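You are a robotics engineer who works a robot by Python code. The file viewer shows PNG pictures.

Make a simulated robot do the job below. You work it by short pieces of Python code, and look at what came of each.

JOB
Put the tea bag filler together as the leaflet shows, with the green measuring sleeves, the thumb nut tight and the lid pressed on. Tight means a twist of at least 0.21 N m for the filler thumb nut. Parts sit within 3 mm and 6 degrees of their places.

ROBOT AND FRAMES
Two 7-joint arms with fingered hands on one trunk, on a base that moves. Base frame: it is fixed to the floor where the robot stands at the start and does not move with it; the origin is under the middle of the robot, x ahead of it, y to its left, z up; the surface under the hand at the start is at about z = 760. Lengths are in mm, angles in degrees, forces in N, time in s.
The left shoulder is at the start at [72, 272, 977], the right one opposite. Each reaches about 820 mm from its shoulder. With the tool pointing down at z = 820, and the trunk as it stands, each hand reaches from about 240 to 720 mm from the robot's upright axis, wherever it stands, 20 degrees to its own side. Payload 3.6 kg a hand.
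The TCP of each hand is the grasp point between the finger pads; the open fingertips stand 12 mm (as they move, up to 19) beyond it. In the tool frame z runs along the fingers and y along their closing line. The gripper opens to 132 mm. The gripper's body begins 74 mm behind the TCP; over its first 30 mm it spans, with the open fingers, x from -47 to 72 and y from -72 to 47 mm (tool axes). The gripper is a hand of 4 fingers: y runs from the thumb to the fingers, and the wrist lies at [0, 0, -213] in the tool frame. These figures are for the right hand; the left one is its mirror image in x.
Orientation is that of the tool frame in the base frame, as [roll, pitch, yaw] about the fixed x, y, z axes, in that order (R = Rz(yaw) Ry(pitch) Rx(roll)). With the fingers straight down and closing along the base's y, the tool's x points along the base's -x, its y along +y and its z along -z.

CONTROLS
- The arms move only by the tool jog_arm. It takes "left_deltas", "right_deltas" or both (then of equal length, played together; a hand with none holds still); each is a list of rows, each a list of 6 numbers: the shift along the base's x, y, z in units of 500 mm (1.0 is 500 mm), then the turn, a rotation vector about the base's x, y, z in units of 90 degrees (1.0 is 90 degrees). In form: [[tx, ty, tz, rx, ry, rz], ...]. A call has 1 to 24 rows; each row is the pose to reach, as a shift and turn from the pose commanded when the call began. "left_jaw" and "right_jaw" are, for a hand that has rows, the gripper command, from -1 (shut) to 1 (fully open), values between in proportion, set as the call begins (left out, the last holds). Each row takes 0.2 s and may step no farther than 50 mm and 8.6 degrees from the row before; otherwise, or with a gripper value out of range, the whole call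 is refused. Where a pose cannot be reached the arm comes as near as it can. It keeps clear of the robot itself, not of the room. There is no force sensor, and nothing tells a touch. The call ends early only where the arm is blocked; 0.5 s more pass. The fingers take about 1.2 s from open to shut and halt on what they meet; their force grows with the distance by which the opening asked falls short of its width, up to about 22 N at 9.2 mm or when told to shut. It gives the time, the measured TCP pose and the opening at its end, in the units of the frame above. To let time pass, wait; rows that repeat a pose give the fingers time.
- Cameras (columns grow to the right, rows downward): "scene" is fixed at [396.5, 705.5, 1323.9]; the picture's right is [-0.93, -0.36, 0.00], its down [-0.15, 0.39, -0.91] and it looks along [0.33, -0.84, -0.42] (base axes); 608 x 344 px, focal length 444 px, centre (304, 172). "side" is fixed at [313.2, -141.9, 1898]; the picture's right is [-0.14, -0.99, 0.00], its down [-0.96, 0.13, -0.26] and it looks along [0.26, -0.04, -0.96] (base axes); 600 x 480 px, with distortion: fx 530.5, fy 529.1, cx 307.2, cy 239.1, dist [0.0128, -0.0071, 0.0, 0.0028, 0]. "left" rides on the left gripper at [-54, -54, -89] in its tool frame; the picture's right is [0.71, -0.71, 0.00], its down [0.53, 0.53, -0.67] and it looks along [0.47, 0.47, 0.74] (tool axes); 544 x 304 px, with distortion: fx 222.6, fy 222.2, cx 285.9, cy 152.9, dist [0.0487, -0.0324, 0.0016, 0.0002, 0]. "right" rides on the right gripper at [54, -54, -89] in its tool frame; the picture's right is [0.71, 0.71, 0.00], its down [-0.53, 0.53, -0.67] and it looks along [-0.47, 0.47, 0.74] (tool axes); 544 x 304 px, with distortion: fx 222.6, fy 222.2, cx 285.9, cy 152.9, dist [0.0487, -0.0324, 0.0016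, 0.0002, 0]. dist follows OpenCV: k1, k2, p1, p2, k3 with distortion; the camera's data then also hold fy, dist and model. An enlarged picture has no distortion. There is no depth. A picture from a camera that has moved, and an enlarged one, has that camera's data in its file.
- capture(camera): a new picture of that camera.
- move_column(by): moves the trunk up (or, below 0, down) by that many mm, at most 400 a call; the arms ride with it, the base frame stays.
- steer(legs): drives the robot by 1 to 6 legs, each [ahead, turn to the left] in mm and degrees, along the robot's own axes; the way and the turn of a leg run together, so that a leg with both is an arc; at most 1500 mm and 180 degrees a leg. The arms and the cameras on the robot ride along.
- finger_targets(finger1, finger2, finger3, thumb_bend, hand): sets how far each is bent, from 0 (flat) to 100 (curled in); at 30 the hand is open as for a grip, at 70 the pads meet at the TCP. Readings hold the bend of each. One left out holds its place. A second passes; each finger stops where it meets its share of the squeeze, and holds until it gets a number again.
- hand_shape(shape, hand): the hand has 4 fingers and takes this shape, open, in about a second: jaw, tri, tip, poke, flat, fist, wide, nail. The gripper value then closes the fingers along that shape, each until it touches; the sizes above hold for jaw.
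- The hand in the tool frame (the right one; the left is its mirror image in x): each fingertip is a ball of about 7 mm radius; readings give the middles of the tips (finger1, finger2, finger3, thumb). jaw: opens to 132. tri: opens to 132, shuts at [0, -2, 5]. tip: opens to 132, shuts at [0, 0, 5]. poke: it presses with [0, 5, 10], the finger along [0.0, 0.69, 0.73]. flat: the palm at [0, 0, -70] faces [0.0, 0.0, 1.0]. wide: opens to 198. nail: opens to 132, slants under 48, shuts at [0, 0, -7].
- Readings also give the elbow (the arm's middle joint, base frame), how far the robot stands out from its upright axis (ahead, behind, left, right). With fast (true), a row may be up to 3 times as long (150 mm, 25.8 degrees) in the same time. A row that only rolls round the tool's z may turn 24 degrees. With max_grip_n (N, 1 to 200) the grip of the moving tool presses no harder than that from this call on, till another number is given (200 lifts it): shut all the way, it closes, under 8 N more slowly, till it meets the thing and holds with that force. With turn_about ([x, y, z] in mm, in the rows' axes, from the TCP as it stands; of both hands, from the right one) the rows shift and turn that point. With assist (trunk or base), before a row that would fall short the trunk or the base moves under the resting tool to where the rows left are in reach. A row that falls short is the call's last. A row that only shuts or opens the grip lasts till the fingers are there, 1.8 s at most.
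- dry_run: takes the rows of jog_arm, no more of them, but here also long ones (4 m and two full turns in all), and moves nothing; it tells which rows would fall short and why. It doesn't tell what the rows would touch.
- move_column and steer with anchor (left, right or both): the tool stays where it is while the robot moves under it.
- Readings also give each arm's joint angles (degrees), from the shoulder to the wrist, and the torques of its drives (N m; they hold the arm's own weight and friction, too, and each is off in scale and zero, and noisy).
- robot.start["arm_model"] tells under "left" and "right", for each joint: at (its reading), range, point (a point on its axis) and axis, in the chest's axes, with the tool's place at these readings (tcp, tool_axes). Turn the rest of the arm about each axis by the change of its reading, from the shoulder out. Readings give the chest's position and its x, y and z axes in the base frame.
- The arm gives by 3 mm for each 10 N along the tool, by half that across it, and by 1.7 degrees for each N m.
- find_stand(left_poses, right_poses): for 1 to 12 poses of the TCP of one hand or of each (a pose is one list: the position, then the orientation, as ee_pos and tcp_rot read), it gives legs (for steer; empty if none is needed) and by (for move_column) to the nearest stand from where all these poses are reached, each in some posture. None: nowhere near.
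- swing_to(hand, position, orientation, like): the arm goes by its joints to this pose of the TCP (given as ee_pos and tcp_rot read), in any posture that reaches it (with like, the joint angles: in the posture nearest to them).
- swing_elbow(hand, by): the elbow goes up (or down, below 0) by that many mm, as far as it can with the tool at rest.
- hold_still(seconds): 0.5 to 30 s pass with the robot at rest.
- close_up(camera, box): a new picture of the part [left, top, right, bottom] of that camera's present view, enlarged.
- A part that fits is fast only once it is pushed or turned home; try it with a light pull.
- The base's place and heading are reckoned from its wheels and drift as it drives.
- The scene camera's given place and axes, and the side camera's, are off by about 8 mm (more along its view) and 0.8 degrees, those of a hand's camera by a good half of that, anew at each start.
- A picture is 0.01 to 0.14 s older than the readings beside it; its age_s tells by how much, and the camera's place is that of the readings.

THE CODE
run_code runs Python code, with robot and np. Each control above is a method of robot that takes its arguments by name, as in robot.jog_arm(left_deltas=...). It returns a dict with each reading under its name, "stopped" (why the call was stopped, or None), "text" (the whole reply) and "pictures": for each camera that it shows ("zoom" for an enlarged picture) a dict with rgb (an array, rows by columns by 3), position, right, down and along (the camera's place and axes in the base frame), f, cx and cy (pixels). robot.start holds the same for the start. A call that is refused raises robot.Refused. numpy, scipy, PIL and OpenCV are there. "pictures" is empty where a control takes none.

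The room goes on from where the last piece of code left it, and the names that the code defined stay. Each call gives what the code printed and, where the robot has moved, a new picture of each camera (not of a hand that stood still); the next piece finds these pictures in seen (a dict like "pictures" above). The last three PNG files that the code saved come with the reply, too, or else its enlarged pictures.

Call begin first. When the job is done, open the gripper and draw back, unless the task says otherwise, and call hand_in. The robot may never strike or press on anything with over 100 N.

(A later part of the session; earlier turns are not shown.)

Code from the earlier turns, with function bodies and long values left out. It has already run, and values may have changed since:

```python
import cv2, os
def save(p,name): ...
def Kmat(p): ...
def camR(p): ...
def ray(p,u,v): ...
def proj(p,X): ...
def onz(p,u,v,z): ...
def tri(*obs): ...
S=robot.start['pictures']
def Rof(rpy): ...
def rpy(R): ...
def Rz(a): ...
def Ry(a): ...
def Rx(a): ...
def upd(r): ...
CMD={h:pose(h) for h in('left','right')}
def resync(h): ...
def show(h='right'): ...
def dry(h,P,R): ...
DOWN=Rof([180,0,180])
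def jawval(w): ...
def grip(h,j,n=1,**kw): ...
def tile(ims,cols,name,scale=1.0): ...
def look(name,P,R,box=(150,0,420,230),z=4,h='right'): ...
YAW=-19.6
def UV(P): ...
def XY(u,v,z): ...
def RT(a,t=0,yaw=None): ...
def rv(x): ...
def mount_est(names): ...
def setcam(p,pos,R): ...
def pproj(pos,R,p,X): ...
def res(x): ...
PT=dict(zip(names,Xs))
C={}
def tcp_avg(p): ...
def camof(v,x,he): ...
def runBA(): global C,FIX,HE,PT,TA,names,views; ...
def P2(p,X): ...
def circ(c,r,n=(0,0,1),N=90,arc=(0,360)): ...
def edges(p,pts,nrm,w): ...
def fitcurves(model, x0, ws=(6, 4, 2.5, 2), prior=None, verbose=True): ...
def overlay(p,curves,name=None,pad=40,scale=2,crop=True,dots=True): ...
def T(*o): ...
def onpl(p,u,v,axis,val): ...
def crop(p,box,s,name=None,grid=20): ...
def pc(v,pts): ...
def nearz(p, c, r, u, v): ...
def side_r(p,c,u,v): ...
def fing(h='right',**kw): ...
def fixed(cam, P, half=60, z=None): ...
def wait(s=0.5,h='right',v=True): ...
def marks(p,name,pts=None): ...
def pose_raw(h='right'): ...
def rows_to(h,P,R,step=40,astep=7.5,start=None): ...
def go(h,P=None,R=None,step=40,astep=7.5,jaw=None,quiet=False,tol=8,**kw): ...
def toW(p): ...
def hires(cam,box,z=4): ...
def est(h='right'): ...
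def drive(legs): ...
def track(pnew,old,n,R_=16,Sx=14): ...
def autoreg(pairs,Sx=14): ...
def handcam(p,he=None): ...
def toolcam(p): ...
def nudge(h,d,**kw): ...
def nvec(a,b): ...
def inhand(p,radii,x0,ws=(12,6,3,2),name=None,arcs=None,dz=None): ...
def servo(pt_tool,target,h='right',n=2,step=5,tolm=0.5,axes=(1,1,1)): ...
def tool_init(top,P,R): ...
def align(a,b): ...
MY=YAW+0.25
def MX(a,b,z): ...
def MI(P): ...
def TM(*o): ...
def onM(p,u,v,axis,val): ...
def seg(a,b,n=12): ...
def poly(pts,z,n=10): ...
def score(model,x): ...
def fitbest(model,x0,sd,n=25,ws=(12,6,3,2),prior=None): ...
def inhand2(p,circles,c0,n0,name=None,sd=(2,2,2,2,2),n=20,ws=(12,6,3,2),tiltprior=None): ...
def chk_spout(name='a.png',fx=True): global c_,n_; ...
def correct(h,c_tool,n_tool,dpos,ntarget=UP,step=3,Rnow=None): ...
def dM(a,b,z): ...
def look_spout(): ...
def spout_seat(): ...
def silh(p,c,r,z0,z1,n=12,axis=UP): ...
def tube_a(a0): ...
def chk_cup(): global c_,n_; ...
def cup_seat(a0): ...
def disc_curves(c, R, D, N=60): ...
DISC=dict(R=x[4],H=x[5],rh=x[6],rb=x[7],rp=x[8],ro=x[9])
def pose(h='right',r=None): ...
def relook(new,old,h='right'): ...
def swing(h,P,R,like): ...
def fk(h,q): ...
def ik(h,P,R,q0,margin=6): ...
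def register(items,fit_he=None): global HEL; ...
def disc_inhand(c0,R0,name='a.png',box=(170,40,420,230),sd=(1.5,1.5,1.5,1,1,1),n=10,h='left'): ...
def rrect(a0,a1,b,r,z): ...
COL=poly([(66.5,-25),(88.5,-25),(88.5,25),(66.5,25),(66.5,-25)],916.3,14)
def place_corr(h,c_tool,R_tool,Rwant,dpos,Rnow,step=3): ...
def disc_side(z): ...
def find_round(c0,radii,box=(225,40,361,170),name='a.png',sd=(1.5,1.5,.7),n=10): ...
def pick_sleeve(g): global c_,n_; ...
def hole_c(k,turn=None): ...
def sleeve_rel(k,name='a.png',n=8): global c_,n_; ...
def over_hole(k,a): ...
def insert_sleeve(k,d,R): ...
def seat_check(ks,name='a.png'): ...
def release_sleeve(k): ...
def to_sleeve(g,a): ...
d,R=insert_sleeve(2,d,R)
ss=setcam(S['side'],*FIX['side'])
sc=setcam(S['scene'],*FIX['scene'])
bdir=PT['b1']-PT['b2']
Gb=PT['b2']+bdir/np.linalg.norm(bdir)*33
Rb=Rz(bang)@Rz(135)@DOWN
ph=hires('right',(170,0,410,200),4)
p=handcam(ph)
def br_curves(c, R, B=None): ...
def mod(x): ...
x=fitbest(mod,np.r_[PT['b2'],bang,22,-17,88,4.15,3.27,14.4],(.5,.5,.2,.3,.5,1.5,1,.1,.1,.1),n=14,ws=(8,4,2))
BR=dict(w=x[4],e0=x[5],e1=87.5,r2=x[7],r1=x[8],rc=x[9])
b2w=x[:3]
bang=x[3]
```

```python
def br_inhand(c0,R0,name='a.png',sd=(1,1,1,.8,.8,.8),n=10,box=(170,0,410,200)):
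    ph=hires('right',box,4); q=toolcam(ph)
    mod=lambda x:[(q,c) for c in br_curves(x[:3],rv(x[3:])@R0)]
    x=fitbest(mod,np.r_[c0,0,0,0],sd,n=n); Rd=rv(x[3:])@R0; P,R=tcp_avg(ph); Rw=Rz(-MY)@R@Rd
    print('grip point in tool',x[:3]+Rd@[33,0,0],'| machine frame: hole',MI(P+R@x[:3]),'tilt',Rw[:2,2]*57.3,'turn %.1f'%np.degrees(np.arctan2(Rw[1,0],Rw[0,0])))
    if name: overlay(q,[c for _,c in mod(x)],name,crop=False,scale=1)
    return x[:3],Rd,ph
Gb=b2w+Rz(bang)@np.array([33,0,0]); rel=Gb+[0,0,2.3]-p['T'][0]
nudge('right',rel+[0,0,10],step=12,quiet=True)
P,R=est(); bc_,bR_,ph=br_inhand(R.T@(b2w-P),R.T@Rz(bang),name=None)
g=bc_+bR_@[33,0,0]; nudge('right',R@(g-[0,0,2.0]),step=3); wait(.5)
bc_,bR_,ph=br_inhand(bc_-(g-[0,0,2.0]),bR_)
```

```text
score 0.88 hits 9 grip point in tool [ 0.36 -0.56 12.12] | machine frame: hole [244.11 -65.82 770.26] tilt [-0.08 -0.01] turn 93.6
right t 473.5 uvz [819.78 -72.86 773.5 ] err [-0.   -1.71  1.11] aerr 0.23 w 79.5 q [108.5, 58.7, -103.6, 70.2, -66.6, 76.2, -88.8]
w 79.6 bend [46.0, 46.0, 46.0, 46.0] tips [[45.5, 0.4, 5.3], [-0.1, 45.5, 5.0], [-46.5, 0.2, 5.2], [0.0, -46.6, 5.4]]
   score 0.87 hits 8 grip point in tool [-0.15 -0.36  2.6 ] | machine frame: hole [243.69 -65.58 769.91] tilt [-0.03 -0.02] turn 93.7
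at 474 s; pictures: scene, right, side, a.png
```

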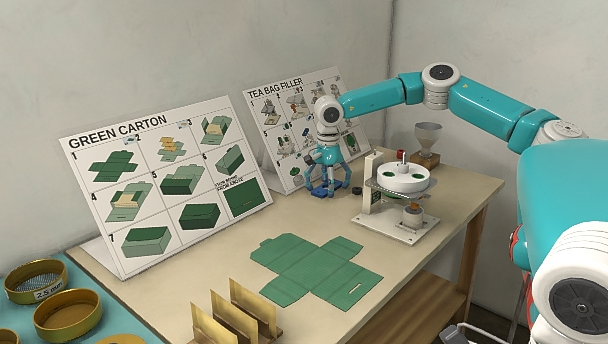

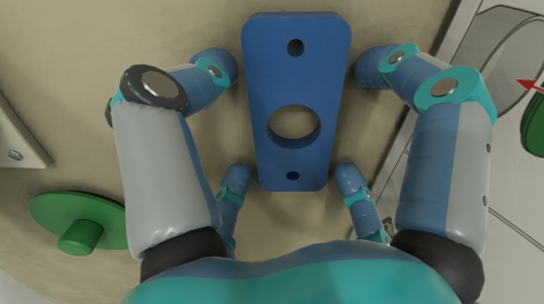

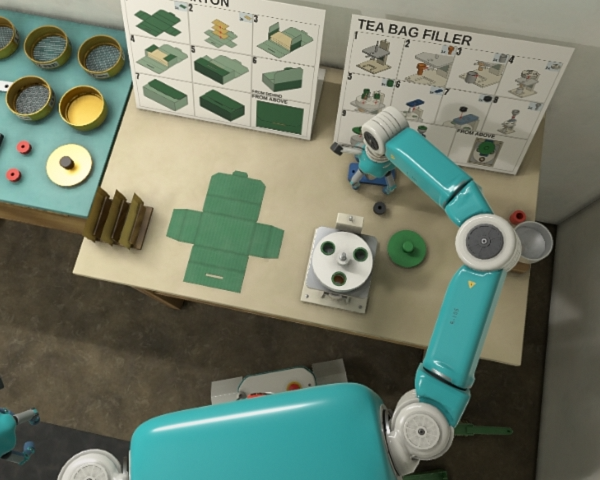

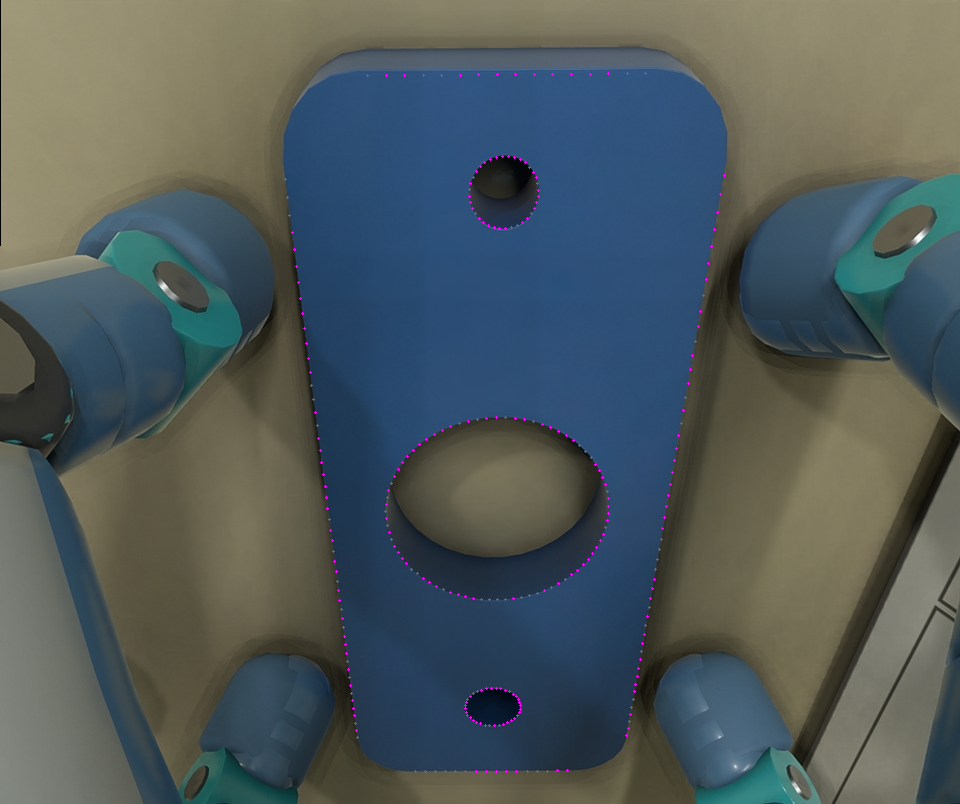

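```python
nudge('right',[0,0,-1.1],quiet=True)
grip('right',-1,max_grip_n=8); wait(.8)
bc_,bR_,ph=br_inhand(bc_-[0,0,1.1],bR_,name=None)
nudge('right',[0,0,15],step=4); wait(1)
bc_,bR_,ph=br_inhand(bc_,bR_)
save(fixed('scene',Gb+[0,0,20],45),'b.png')
```

```text
right width 60.4 bend [51.0, 52.0, 52.0, 52.0] tips [[38.0, 0.4, 5.1], [-0.6, 37.1, 4.5], [-37.0, 0.6, 5.0], [0.5, -36.1, 6.1]]
w 60.3 bend [51.0, 52.0, 52.0, 52.0] tips [[38.0, 0.4, 5.1], [-0.6, 37.1, 4.5], [-37.0, 0.6, 5.0], [0.5, -36.1, 6.1]]
   score 0.77 hits 9 grip point in tool [0.39 0.35 2.43] | machine frame: hole [243.85 -65.73 769.98] tilt [ 0.17 -0.06] turn 92.5
right t 477.6 uvz [820.34 -72.03 787.1 ] err [ 0.56 -0.87  0.81] aerr 0.23 w 60.3 q [109.8, 59.1, -103.1, 70.0, -66.3, 78.0, -88.9]
w 60.3 bend [51.0, 52.0, 52.0, 52.0] tips [[38.0, 0.4, 5.1], [-0.6, 37.1, 4.5], [-37.0, 0.6, 5.0], [0.5, -36.1, 6.1]]
   score 0.74 hits 8 grip point in tool [0.36 0.37 2.52] | machine frame: hole [244.35 -65.14 784.87] tilt [ 0.25 -0.07] turn 92.5
at 479 s; pictures: scene, right, side, a.png, b.png
```

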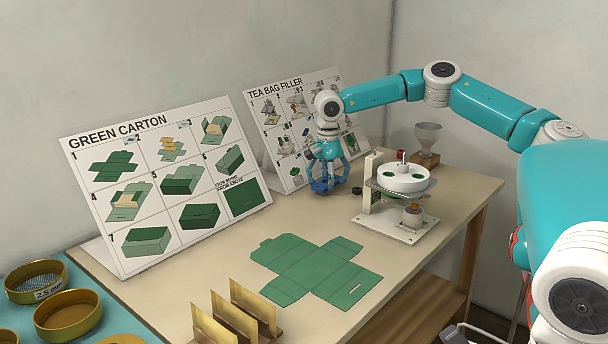

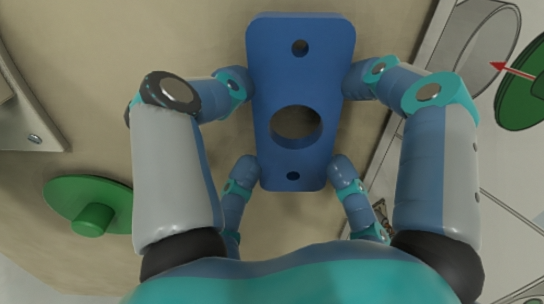

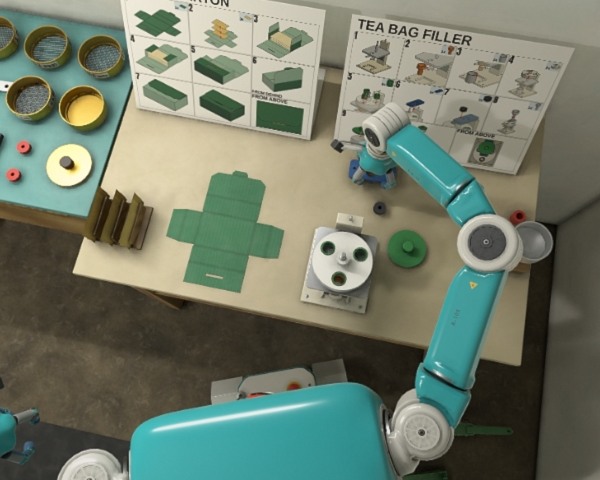

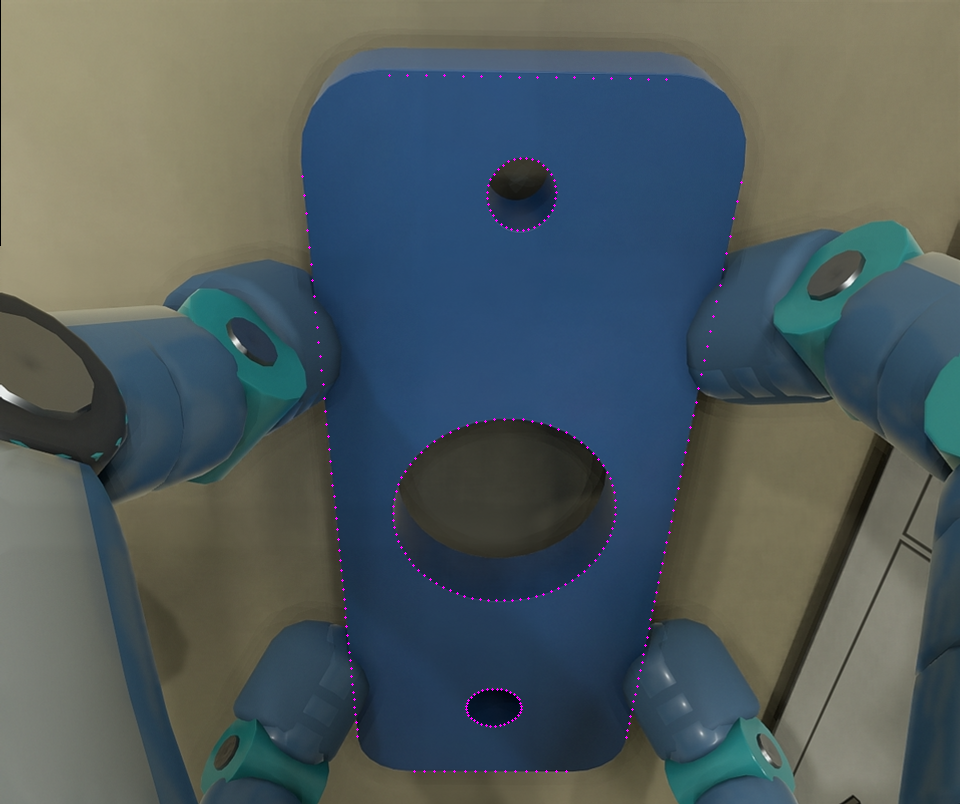

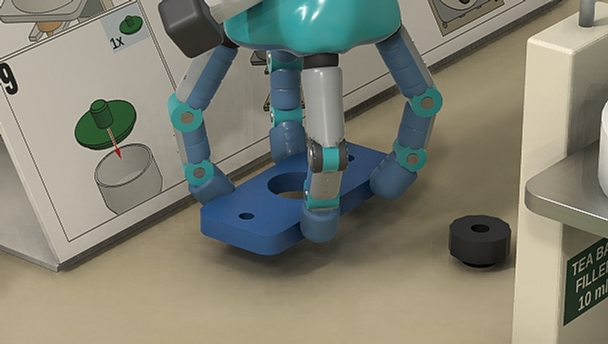

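```python
Rb=CMD['right'][1]
go('right',Gb+XY(-10,0,120),step=20,quiet=True)
go('right',XY(745,-60,990),step=25,quiet=True)
Rf=Rz(MY)@bR_.T
go('right',MX(0,0,990)-Rf@bc_,Rf,step=20,astep=6)
go('right',MX(0,0,962)-Rf@bc_+XY(-.3,1,0),Rf,step=8); wait(.5)
bc_,bR_,ph=br_inhand(bc_,bR_,name=None,sd=(.5,)*6,n=5,box=(130,0,450,200))
p=handcam(ph); P,R=p['T']
cs=disc_curves(MX(0,0,896),Rz(MY+60),DISC)+COL+[circ(MX(77.1,-.2,932.7),2.2,N=12),circ(MX(0,-.15,944.3),3.2,N=12)]+silh(p,MX(0,-.15,0),3.9,917,942)
overlay(p,cs,'a.png',crop=False,scale=1)
q=fixed('scene',MX(35,0,940),50); overlay(q,br_curves(P+R@bc_,R@bR_),'b.png',crop=False,scale=2)
```

```text
right t 485.4 uvz [612.26 -41.   993.2 ] err [ 1.56 -1.    0.69] aerr 0.31 w 60.5 q [150.9, 67.6, -112.7, 102.2, -45.4, 88.5, 28.4]
right t 487.0 uvz [612.03 -40.34 965.5 ] err [ 1.62 -1.34  0.99] aerr 0.31 w 60.5 q [148.6, 68.3, -113.1, 106.2, -47.5, 84.5, 30.0]
w 60.5 bend [51.0, 52.0, 52.0, 52.0] tips [[38.0, 0.4, 5.1], [0.2, 36.2, 5.5], [-37.0, 0.6, 5.0], [0.5, -36.1, 6.1]]
   score 0.72 hits 5 grip point in tool [0.32 0.23 2.4 ] | machine frame: hole [  1.62  -0.83 963.05] tilt [0.42 0.01] turn -0.1
at 488 s; pictures: scene, right, side, a.png, b.png
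```

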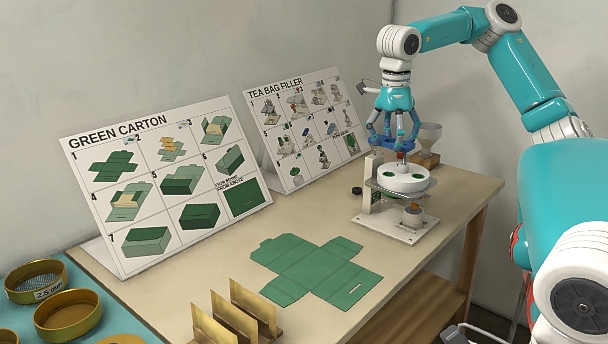

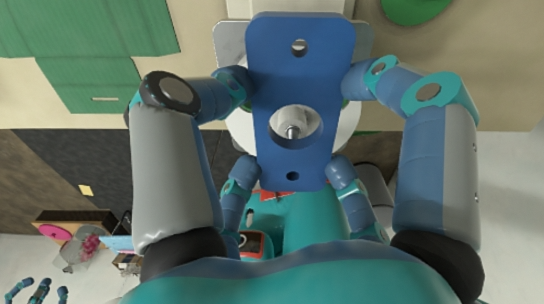

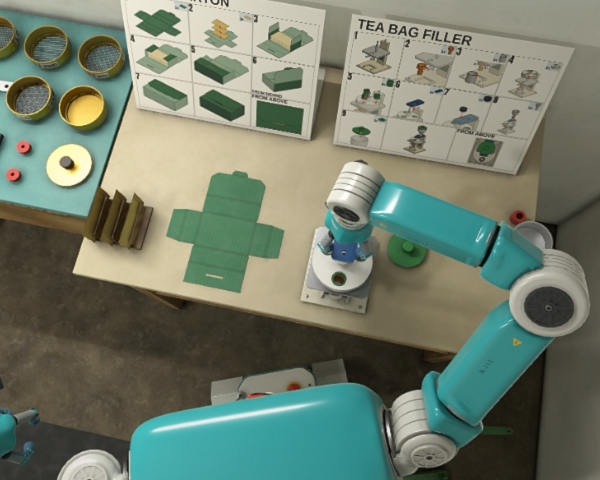

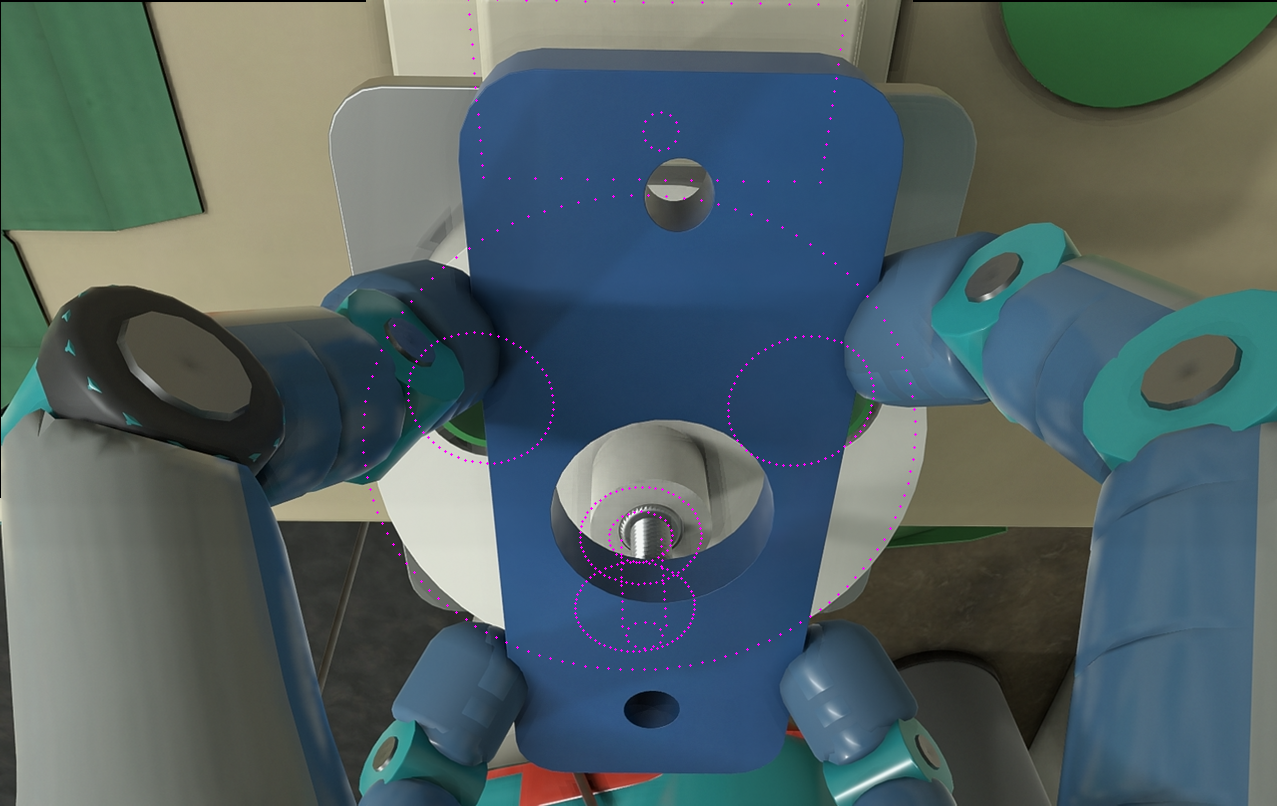

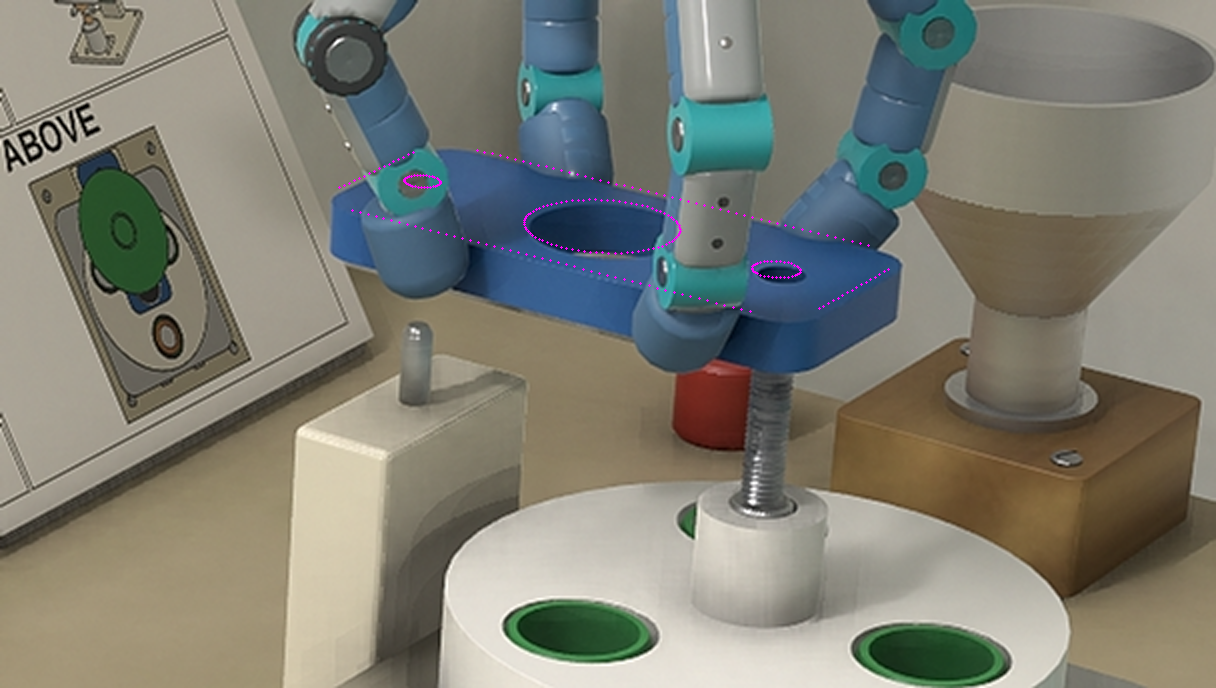

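```python
import inspect
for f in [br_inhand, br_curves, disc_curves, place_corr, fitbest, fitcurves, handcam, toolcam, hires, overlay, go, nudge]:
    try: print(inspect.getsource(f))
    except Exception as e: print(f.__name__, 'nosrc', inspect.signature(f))
print(pose('right'), CMD['right'])
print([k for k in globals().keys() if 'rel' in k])
```

```text
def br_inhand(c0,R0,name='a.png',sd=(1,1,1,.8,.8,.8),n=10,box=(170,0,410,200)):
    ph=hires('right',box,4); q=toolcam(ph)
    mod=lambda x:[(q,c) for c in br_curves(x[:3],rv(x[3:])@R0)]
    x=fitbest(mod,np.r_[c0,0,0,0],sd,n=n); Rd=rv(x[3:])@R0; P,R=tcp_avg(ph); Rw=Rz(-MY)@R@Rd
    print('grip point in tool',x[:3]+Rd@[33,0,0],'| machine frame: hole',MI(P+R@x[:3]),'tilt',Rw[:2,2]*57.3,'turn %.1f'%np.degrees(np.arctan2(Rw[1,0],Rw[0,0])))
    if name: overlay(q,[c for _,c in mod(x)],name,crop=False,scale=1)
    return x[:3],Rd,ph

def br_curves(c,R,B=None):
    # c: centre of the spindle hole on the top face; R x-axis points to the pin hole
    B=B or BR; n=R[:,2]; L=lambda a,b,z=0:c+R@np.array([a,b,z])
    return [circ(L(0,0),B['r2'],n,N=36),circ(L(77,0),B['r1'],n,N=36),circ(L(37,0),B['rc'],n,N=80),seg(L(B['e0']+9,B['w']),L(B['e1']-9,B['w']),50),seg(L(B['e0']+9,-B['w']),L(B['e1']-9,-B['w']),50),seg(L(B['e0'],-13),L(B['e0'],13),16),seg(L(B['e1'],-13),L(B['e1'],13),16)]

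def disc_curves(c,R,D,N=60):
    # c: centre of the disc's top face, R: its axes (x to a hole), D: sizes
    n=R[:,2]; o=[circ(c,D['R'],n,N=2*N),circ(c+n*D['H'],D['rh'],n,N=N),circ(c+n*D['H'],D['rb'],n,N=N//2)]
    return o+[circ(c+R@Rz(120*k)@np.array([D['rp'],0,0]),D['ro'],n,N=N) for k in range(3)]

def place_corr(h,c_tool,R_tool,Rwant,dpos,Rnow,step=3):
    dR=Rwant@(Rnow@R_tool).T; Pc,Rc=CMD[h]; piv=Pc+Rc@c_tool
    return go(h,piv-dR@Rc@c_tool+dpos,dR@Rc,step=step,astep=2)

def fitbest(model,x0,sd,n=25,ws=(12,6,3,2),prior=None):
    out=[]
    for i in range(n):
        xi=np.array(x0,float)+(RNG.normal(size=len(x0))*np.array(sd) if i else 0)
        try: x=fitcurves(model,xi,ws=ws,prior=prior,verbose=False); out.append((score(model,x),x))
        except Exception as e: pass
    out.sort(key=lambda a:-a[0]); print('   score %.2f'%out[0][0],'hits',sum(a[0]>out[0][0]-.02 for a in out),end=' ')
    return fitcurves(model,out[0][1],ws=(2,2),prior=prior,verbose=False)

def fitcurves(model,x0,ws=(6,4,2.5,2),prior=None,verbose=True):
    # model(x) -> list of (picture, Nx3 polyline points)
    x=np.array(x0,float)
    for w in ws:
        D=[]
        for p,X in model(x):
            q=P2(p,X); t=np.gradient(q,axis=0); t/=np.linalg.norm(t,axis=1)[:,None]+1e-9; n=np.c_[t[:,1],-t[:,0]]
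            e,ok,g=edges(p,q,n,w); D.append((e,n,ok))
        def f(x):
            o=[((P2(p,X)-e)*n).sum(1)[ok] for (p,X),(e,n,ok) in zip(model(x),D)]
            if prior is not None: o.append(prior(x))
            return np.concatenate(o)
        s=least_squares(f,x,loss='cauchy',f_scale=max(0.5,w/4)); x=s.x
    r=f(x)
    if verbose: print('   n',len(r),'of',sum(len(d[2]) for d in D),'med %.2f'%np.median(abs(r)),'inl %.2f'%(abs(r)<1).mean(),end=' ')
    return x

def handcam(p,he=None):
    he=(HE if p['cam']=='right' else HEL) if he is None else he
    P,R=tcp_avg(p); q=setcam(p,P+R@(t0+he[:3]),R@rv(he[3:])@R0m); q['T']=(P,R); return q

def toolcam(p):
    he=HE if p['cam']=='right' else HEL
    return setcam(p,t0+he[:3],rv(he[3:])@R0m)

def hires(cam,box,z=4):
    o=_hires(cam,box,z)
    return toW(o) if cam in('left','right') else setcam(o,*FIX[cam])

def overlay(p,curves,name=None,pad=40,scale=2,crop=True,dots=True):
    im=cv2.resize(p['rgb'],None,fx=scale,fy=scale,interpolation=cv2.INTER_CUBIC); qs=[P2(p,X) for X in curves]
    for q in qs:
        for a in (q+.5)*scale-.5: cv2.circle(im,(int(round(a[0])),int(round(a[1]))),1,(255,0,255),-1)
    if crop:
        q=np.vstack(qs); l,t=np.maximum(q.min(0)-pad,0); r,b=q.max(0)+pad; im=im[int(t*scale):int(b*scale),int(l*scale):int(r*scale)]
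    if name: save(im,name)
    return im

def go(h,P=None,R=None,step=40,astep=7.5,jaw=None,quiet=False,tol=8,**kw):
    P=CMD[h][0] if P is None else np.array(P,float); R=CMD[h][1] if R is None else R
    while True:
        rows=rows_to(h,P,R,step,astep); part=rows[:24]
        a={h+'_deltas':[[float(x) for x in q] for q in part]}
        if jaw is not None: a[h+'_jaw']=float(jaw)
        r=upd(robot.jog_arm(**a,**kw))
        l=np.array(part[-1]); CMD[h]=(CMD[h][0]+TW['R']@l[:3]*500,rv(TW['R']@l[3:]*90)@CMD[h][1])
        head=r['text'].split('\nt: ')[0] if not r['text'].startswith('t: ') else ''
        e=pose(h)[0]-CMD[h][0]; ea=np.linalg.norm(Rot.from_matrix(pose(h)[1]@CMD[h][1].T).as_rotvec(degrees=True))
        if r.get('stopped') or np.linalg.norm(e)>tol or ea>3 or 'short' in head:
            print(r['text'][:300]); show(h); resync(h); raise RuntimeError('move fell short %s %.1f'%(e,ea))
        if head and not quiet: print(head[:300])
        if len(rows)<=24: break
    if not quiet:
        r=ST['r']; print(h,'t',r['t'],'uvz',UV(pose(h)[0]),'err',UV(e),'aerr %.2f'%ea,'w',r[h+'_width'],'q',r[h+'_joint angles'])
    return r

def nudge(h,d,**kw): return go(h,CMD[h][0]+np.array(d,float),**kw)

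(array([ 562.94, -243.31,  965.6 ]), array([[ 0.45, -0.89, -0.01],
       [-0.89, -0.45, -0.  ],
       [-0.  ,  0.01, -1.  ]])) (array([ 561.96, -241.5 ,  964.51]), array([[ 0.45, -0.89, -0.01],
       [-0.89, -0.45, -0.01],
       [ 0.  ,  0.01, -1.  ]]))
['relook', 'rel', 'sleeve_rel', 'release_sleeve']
at 488 s; pictures: none, as the robot has not moved
```

```python
print(DISC, BR)
ph=hires('right',(0,0,544,304),2); save(ph['rgb'],'a.png')
ph=hires('right',(170,0,410,240),4); q=handcam(ph)
P,R=q['T']
cur=br_curves(P+R@bc_,R@bR_)+disc_curves(MX(0,0,896),Rz(MY+60),DISC)+[circ(MX(0,0,944.3),3.9),circ(MX(77.1,-.2,932.7),3)]
overlay(q,cur,'b.png',crop=False,scale=1)
```

```text
{'R': np.float64(58.03508641701448), 'H': np.float64(20.19483083569703), 'rh': np.float64(11.979815524224158), 'rb': np.float64(6.2477966900057105), 'rp': np.float64(36.987199334223014), 'ro': np.float64(14.47319142122886)} {'w': np.float64(22.003039894811497), 'e0': np.float64(-16.070872134812902), 'e1': 87.5, 'r2': np.float64(4.3746666224027), 'r1': np.float64(3.487337127933211), 'rc': np.float64(14.512830305736365)}
at 488 s; pictures: a.png, b.png
```

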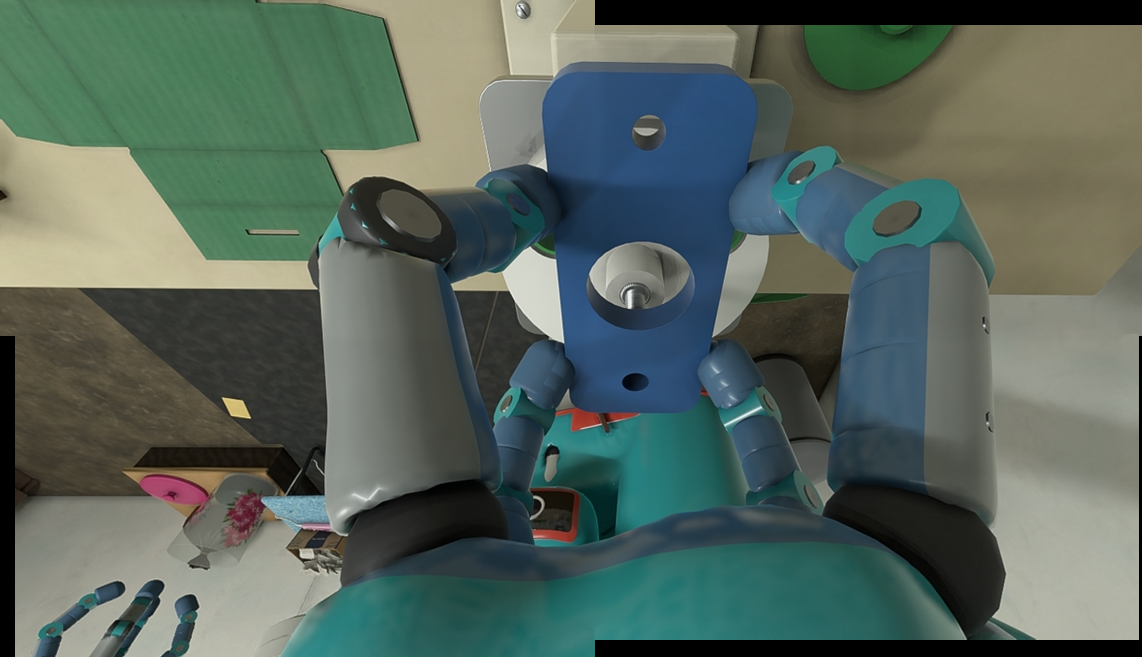

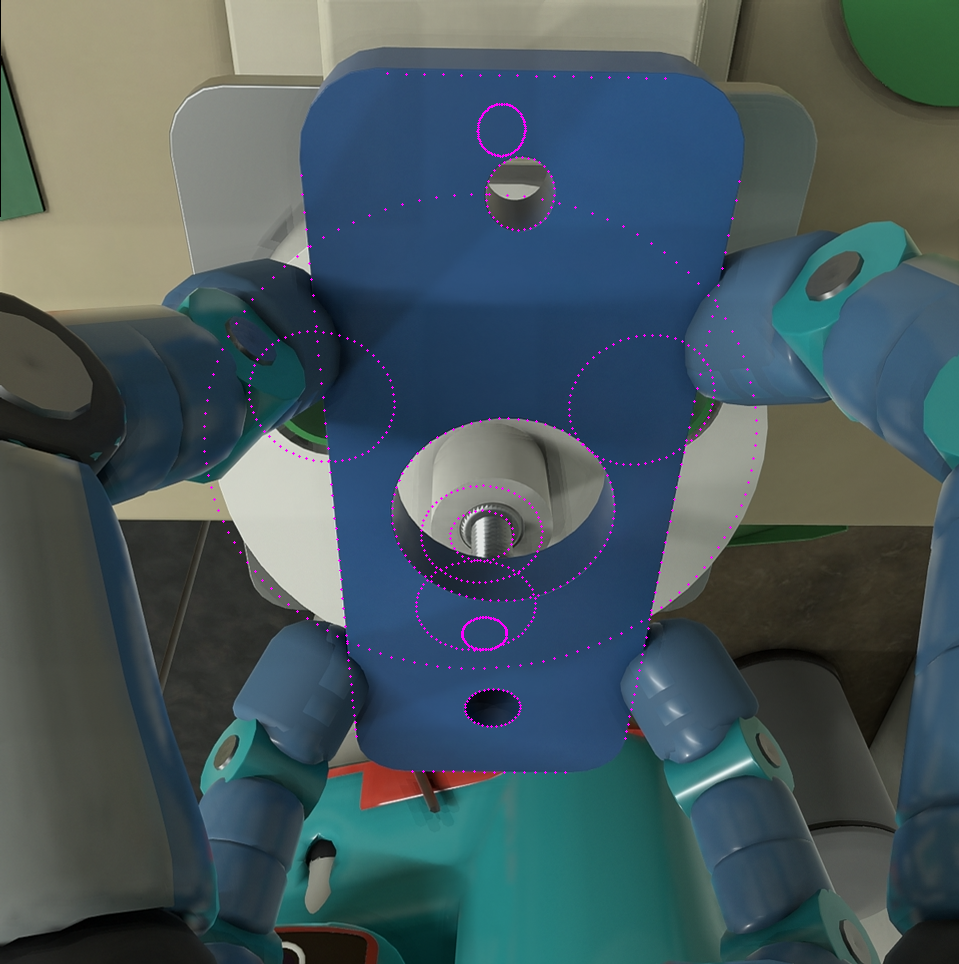

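```python
def vis_runs(p,X,mask,minlen=4):
    q=P2(p,X); H,W=mask.shape; ok=(q[:,0]>2)&(q[:,0]<W-3)&(q[:,1]>2)&(q[:,1]<H-3)
    qi=np.clip(q.round().astype(int),0,[W-1,H-1]); ok&=~mask[qi[:,1],qi[:,0]]
    runs=[];cur=[]
    for i,o in enumerate(ok):
        if o: cur.append(i)
        else:
            if len(cur)>=minlen: runs.append(cur)
            cur=[]
    if len(cur)>=minlen: runs.append(cur)
    return runs
def bluemask(rgb,d=7):
    f=cv2.GaussianBlur(rgb,(5,5),0).astype(int); m=(f[...,2]>f[...,0]+14)&(f[...,2]>f[...,1]-25)&~((f[...,1]>f[...,2]+15))
    return cv2.dilate(m.astype(np.uint8),np.ones((2*d+1,2*d+1),np.uint8))>0
def br_rel(x0,name='b.png',zfix=896):
    global bc_,bR_
    bc_,bR_,ph=br_inhand(bc_,bR_,name=None,sd=(.3,.3,.3,.3,.3,.3),n=4,box=(170,0,410,240))
    p=handcam(ph); P,R=p['T']; m=bluemask(p['rgb'])
    full=lambda x:disc_curves(MX(*x[:3]),Rz(MY+60+x[3]),DISC,N=150)
    runs=[vis_runs(p,X,m) for X in full(x0)]
    mod=lambda x:[(p,X[r]) for X,rr in zip(full(x),runs) for r in rr]
    x=fitbest(mod,x0,(.7,.7,.5,.3),n=12,ws=(8,4,2),prior=lambda x:np.array([(x[2]-zfix)*3,x[3]*5]))
    hb=MI(P+R@bc_); Rw=Rz(-MY)@R@bR_
    print('\ndisc',x,'bridge hole - disc',hb-x[:3],'pin hole b - disc',(hb+Rw@[77,0,0]-x[:3]))
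    overlay(p,[c for _,c in mod(x)]+br_curves(P+R@bc_,R@bR_),name,crop=False,scale=1)
    return x,hb,R,p
x,hb,Rn,p=br_rel([0.7,-1.7,896,0])
```

```text
score 0.72 hits 4 grip point in tool [0.32 0.22 2.38] | machine frame: hole [  1.62  -0.82 963.07] tilt [ 0.42 -0.09] turn -0.1
   score 0.66 hits 12 
disc [  1.87  -1.97 896.19   0.17] bridge hole - disc [-0.25  1.15 66.88] pin hole b - disc [76.75  0.99 66.31]
at 488 s; pictures: b.png
```

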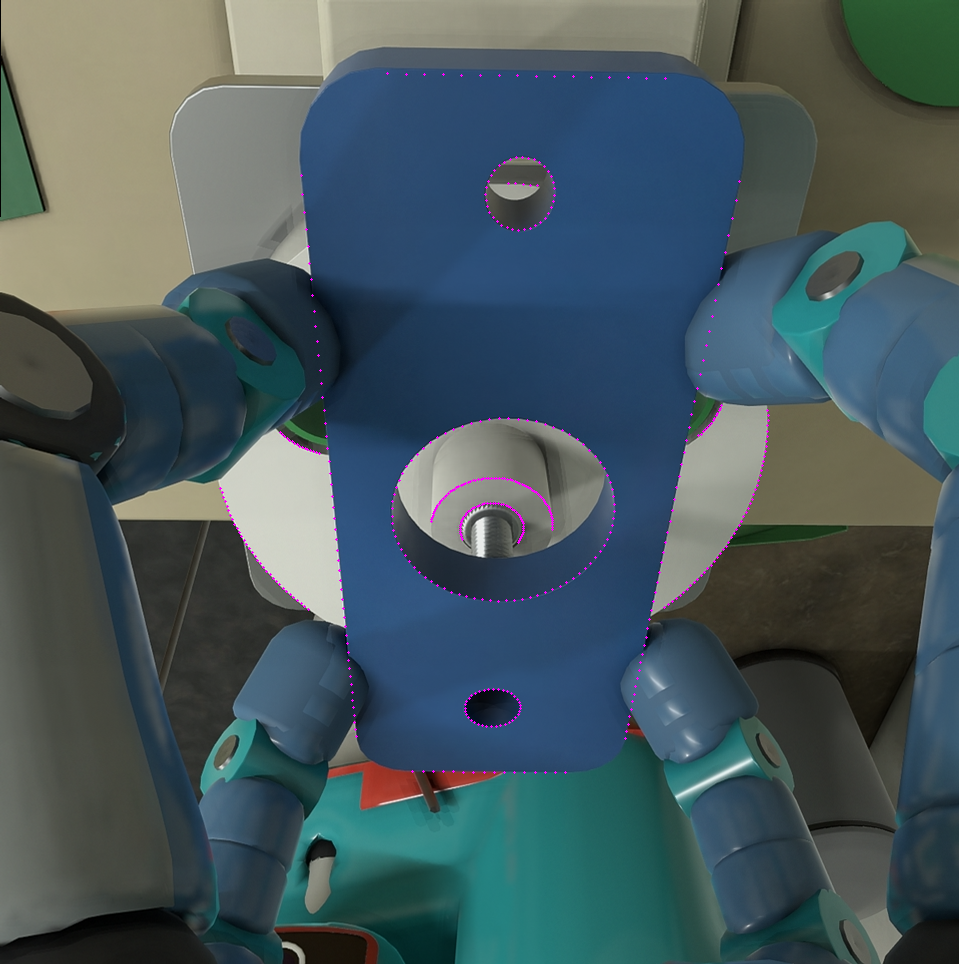

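```python
place_corr('right',bc_,bR_,Rz(MY),dM(0.25,-1.25,-5.5),Rn)
wait(0.6)
x,hb,Rn,p=br_rel(x)
ps=fixed('scene',MX(30,0,940),45); save(ps['rgb'],'a.png')
```

```text
right t 488.5 uvz [611.57 -41.14 959.7 ] err [ 0.93 -0.96  0.44] aerr 0.51 w 60.5 q [148.4, 68.5, -113.4, 107.2, -48.3, 84.0, 30.4]
w 60.5 bend [51.0, 52.0, 52.0, 52.0] tips [[38.0, 0.4, 5.1], [0.2, 36.2, 5.5], [-37.0, 0.6, 5.0], [0.5, -36.1, 6.1]]
   score 0.70 hits 4 grip point in tool [0.31 0.22 2.38] | machine frame: hole [  0.71  -1.79 957.03] tilt [0.17 0.39] turn -0.1
   score 0.67 hits 11 
disc [  0.92  -0.69 895.95   0.07] bridge hole - disc [-0.21 -1.1  61.08] pin hole b - disc [76.79 -1.28 60.85]
at 489 s; pictures: scene, right, side, b.png, a.png
```

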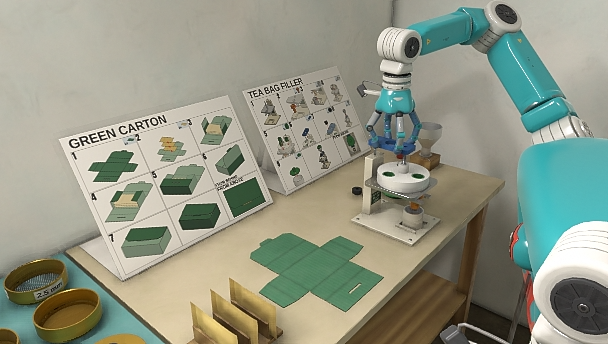

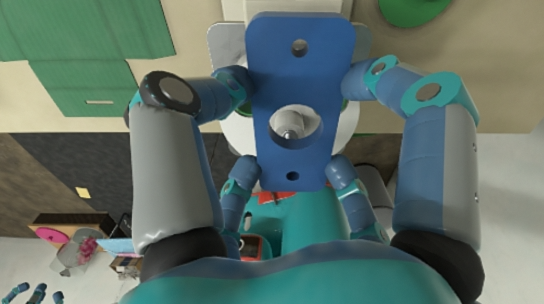

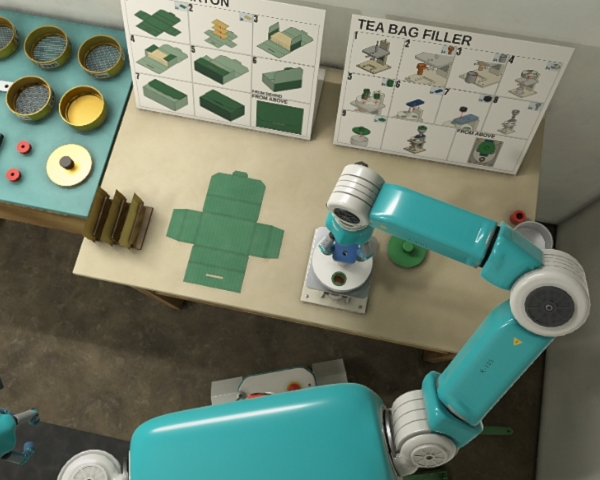

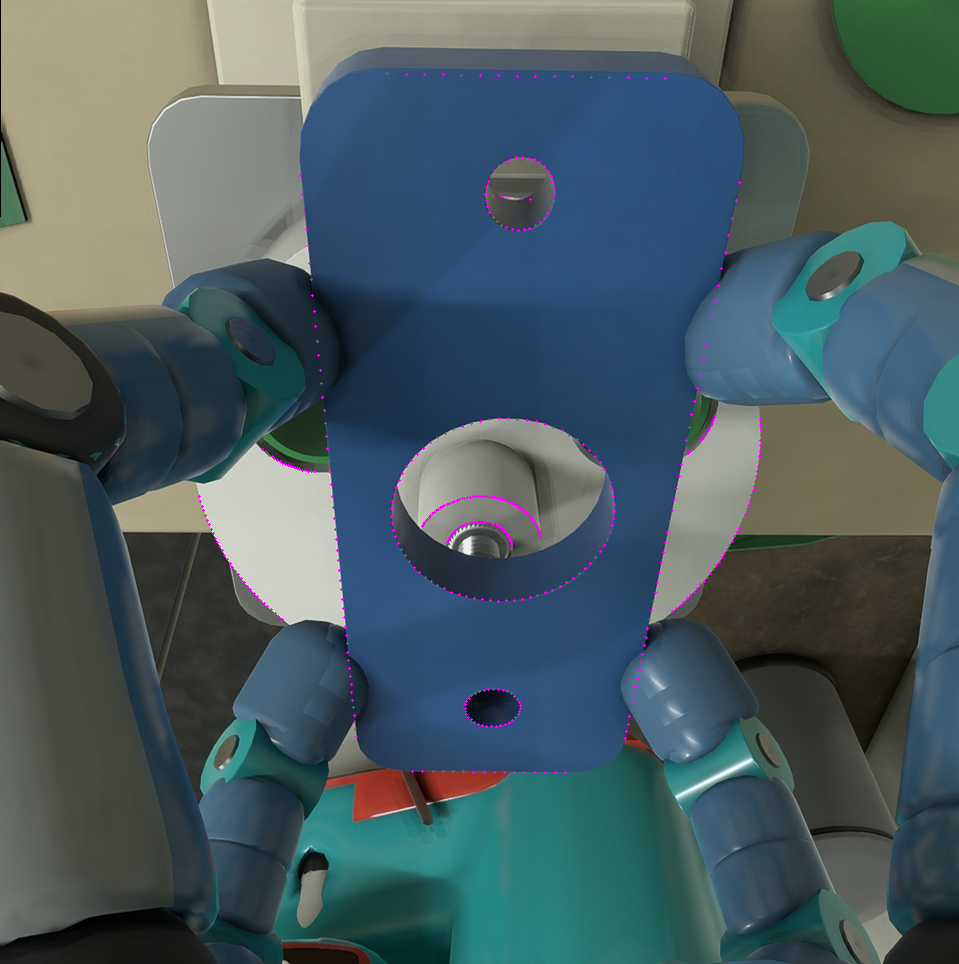

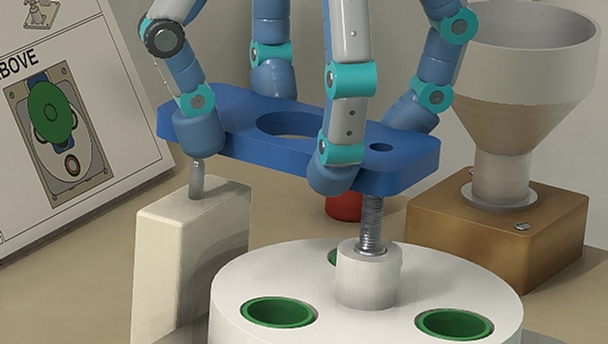

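```python
def br_rel2(x0,name='b.png',refit=True):
    global bc_,bR_
    if refit: bc_,bR_,ph=br_inhand(bc_,bR_,name=None,sd=(.3,.3,.3,.3,.3,.3),n=3,box=(170,0,410,240))
    else: ph=hires('right',(170,0,410,240),4)
    p=handcam(ph); P,R=p['T']; m=bluemask(p['rgb'])
    RR=lambda x:Rz(MY)@rv(np.array([x[4],x[5],0]))@Rz(60+x[3])
    full=lambda x:disc_curves(MX(*x[:3]),RR(x),DISC,N=150)
    x0=np.r_[x0[:4],0,0]
    runs=[vis_runs(p,X,m) for X in full(x0)]
    mod=lambda x:[(p,X[r]) for X,rr in zip(full(x),runs) for r in rr]
    x=fitbest(mod,x0,(.7,.7,.5,.3,.2,.2),n=8,ws=(8,4,2),prior=lambda x:np.array([(x[2]-896)*2,x[3]*5,x[4]*2,x[5]*2]))
    Rm=RR(x)@Rz(-60-x[3]); O=MX(*x[:3]); L=lambda X:Rm.T@(X-O)+[0,0,896]
    Rw=Rm.T@R@bR_; h=L(P+R@bc_); hb=h-10*Rw[:,2]
    print('\ndisc',x,'hole bottom',hb,'pin hole bottom',hb+Rw@[77,0,0],'tilt',Rw[:2,2]*57.3)
    overlay(p,[c for _,c in mod(x)]+br_curves(P+R@bc_,R@bR_),name,crop=False,scale=1)
    return x,hb,R,p
x,hb,Rn,p=br_rel2(x)
ps=fixed('scene',MX(0,0,945),18); save(ps['rgb'],'a.png')
pd=fixed('side',MX(0,0,945),30); save(pd['rgb'],'c.png')
```

```text
score 0.70 hits 3 grip point in tool [0.31 0.22 2.38] | machine frame: hole [  0.71  -1.79 957.03] tilt [0.18 0.41] turn -0.1
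   score 0.72 hits 8 
disc [  0.79  -0.74 895.84  -0.02   0.14   0.22] hole bottom [ -0.3  -1.  947.2] pin hole bottom [ 76.7   -1.17 947.25] tilt [-0.04  0.55]
at 489 s; pictures: b.png, a.png, c.png
```

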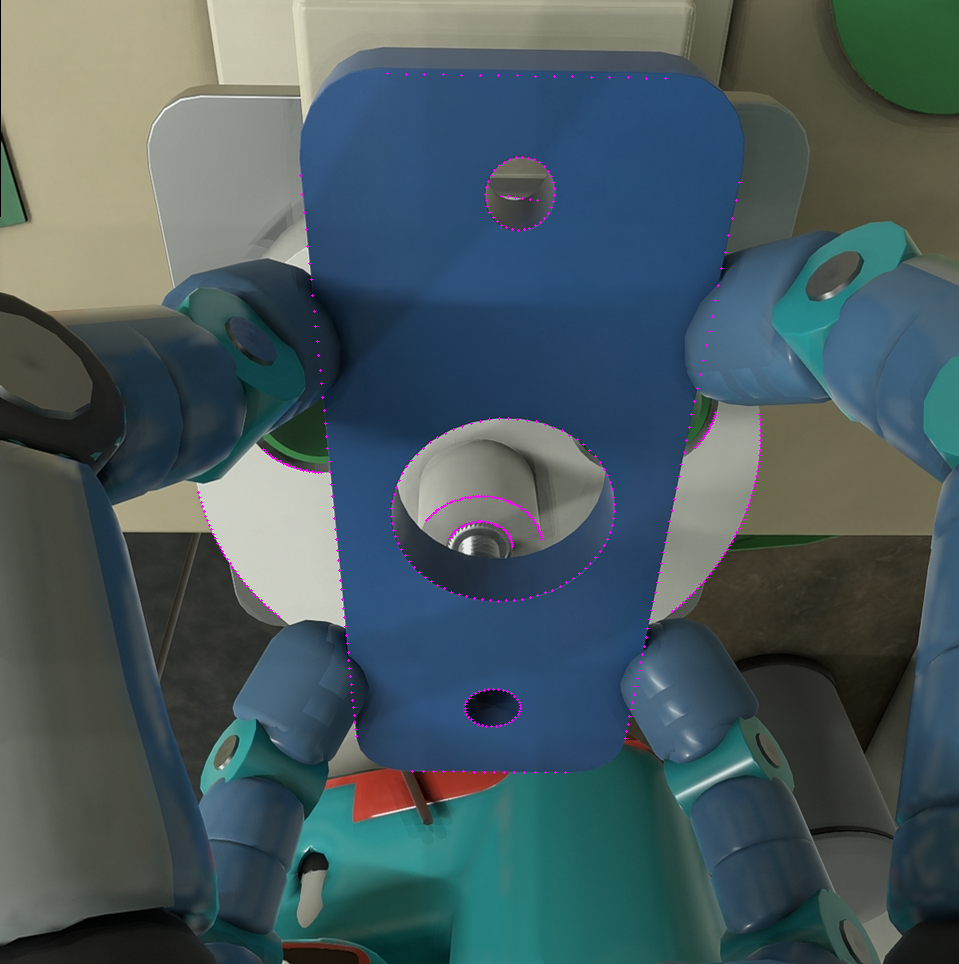

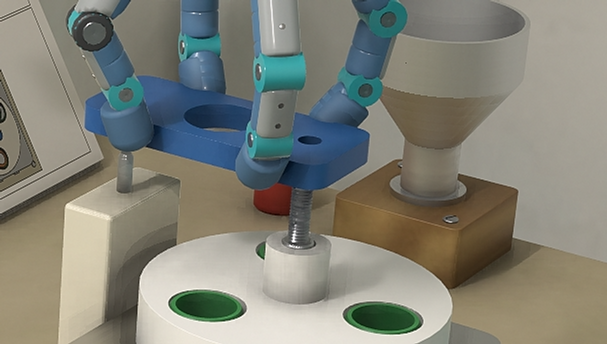

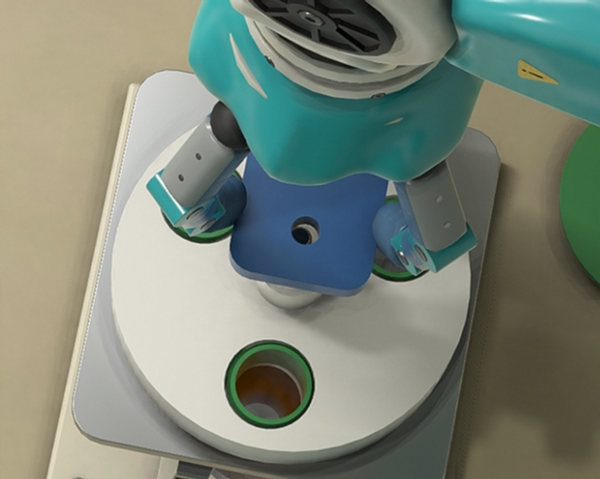

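```python
def side_rel(zt,name='c.png',x0=(0,0)):
    pd=fixed('side',MX(0,0,930),30)
    mod=lambda x:[(pd,circ(MX(x[0],x[1],zt),4.4,N=50))]
    x=fitbest(mod,x0,(.5,.5),n=6,ws=(5,3,2))
    mod2=lambda y:[(pd,circ(MX(y[0],y[1],896),DISC['R'],N=160)),(pd,circ(MX(y[0],y[1],896)+dM(-37,0,0),DISC['ro'],N=80))]
    y=fitbest(mod2,[0,0],(.5,.5),n=6,ws=(5,3,2))
    print('side: hole',x,'disc',y,'rel',x-y)
    overlay(pd,[c for _,c in mod(x)+mod2(y)]+[circ(MX(y[0],y[1],944.3),3.9,N=24)],name,crop=False,scale=2)
    return x-y
side_rel(957.1)
```

```text
score 0.84 hits 6    score 0.68 hits 6 side: hole [ 0.08 -0.96] disc [-0.01 -0.03] rel [ 0.09 -0.93]
at 489 s; pictures: c.png
```

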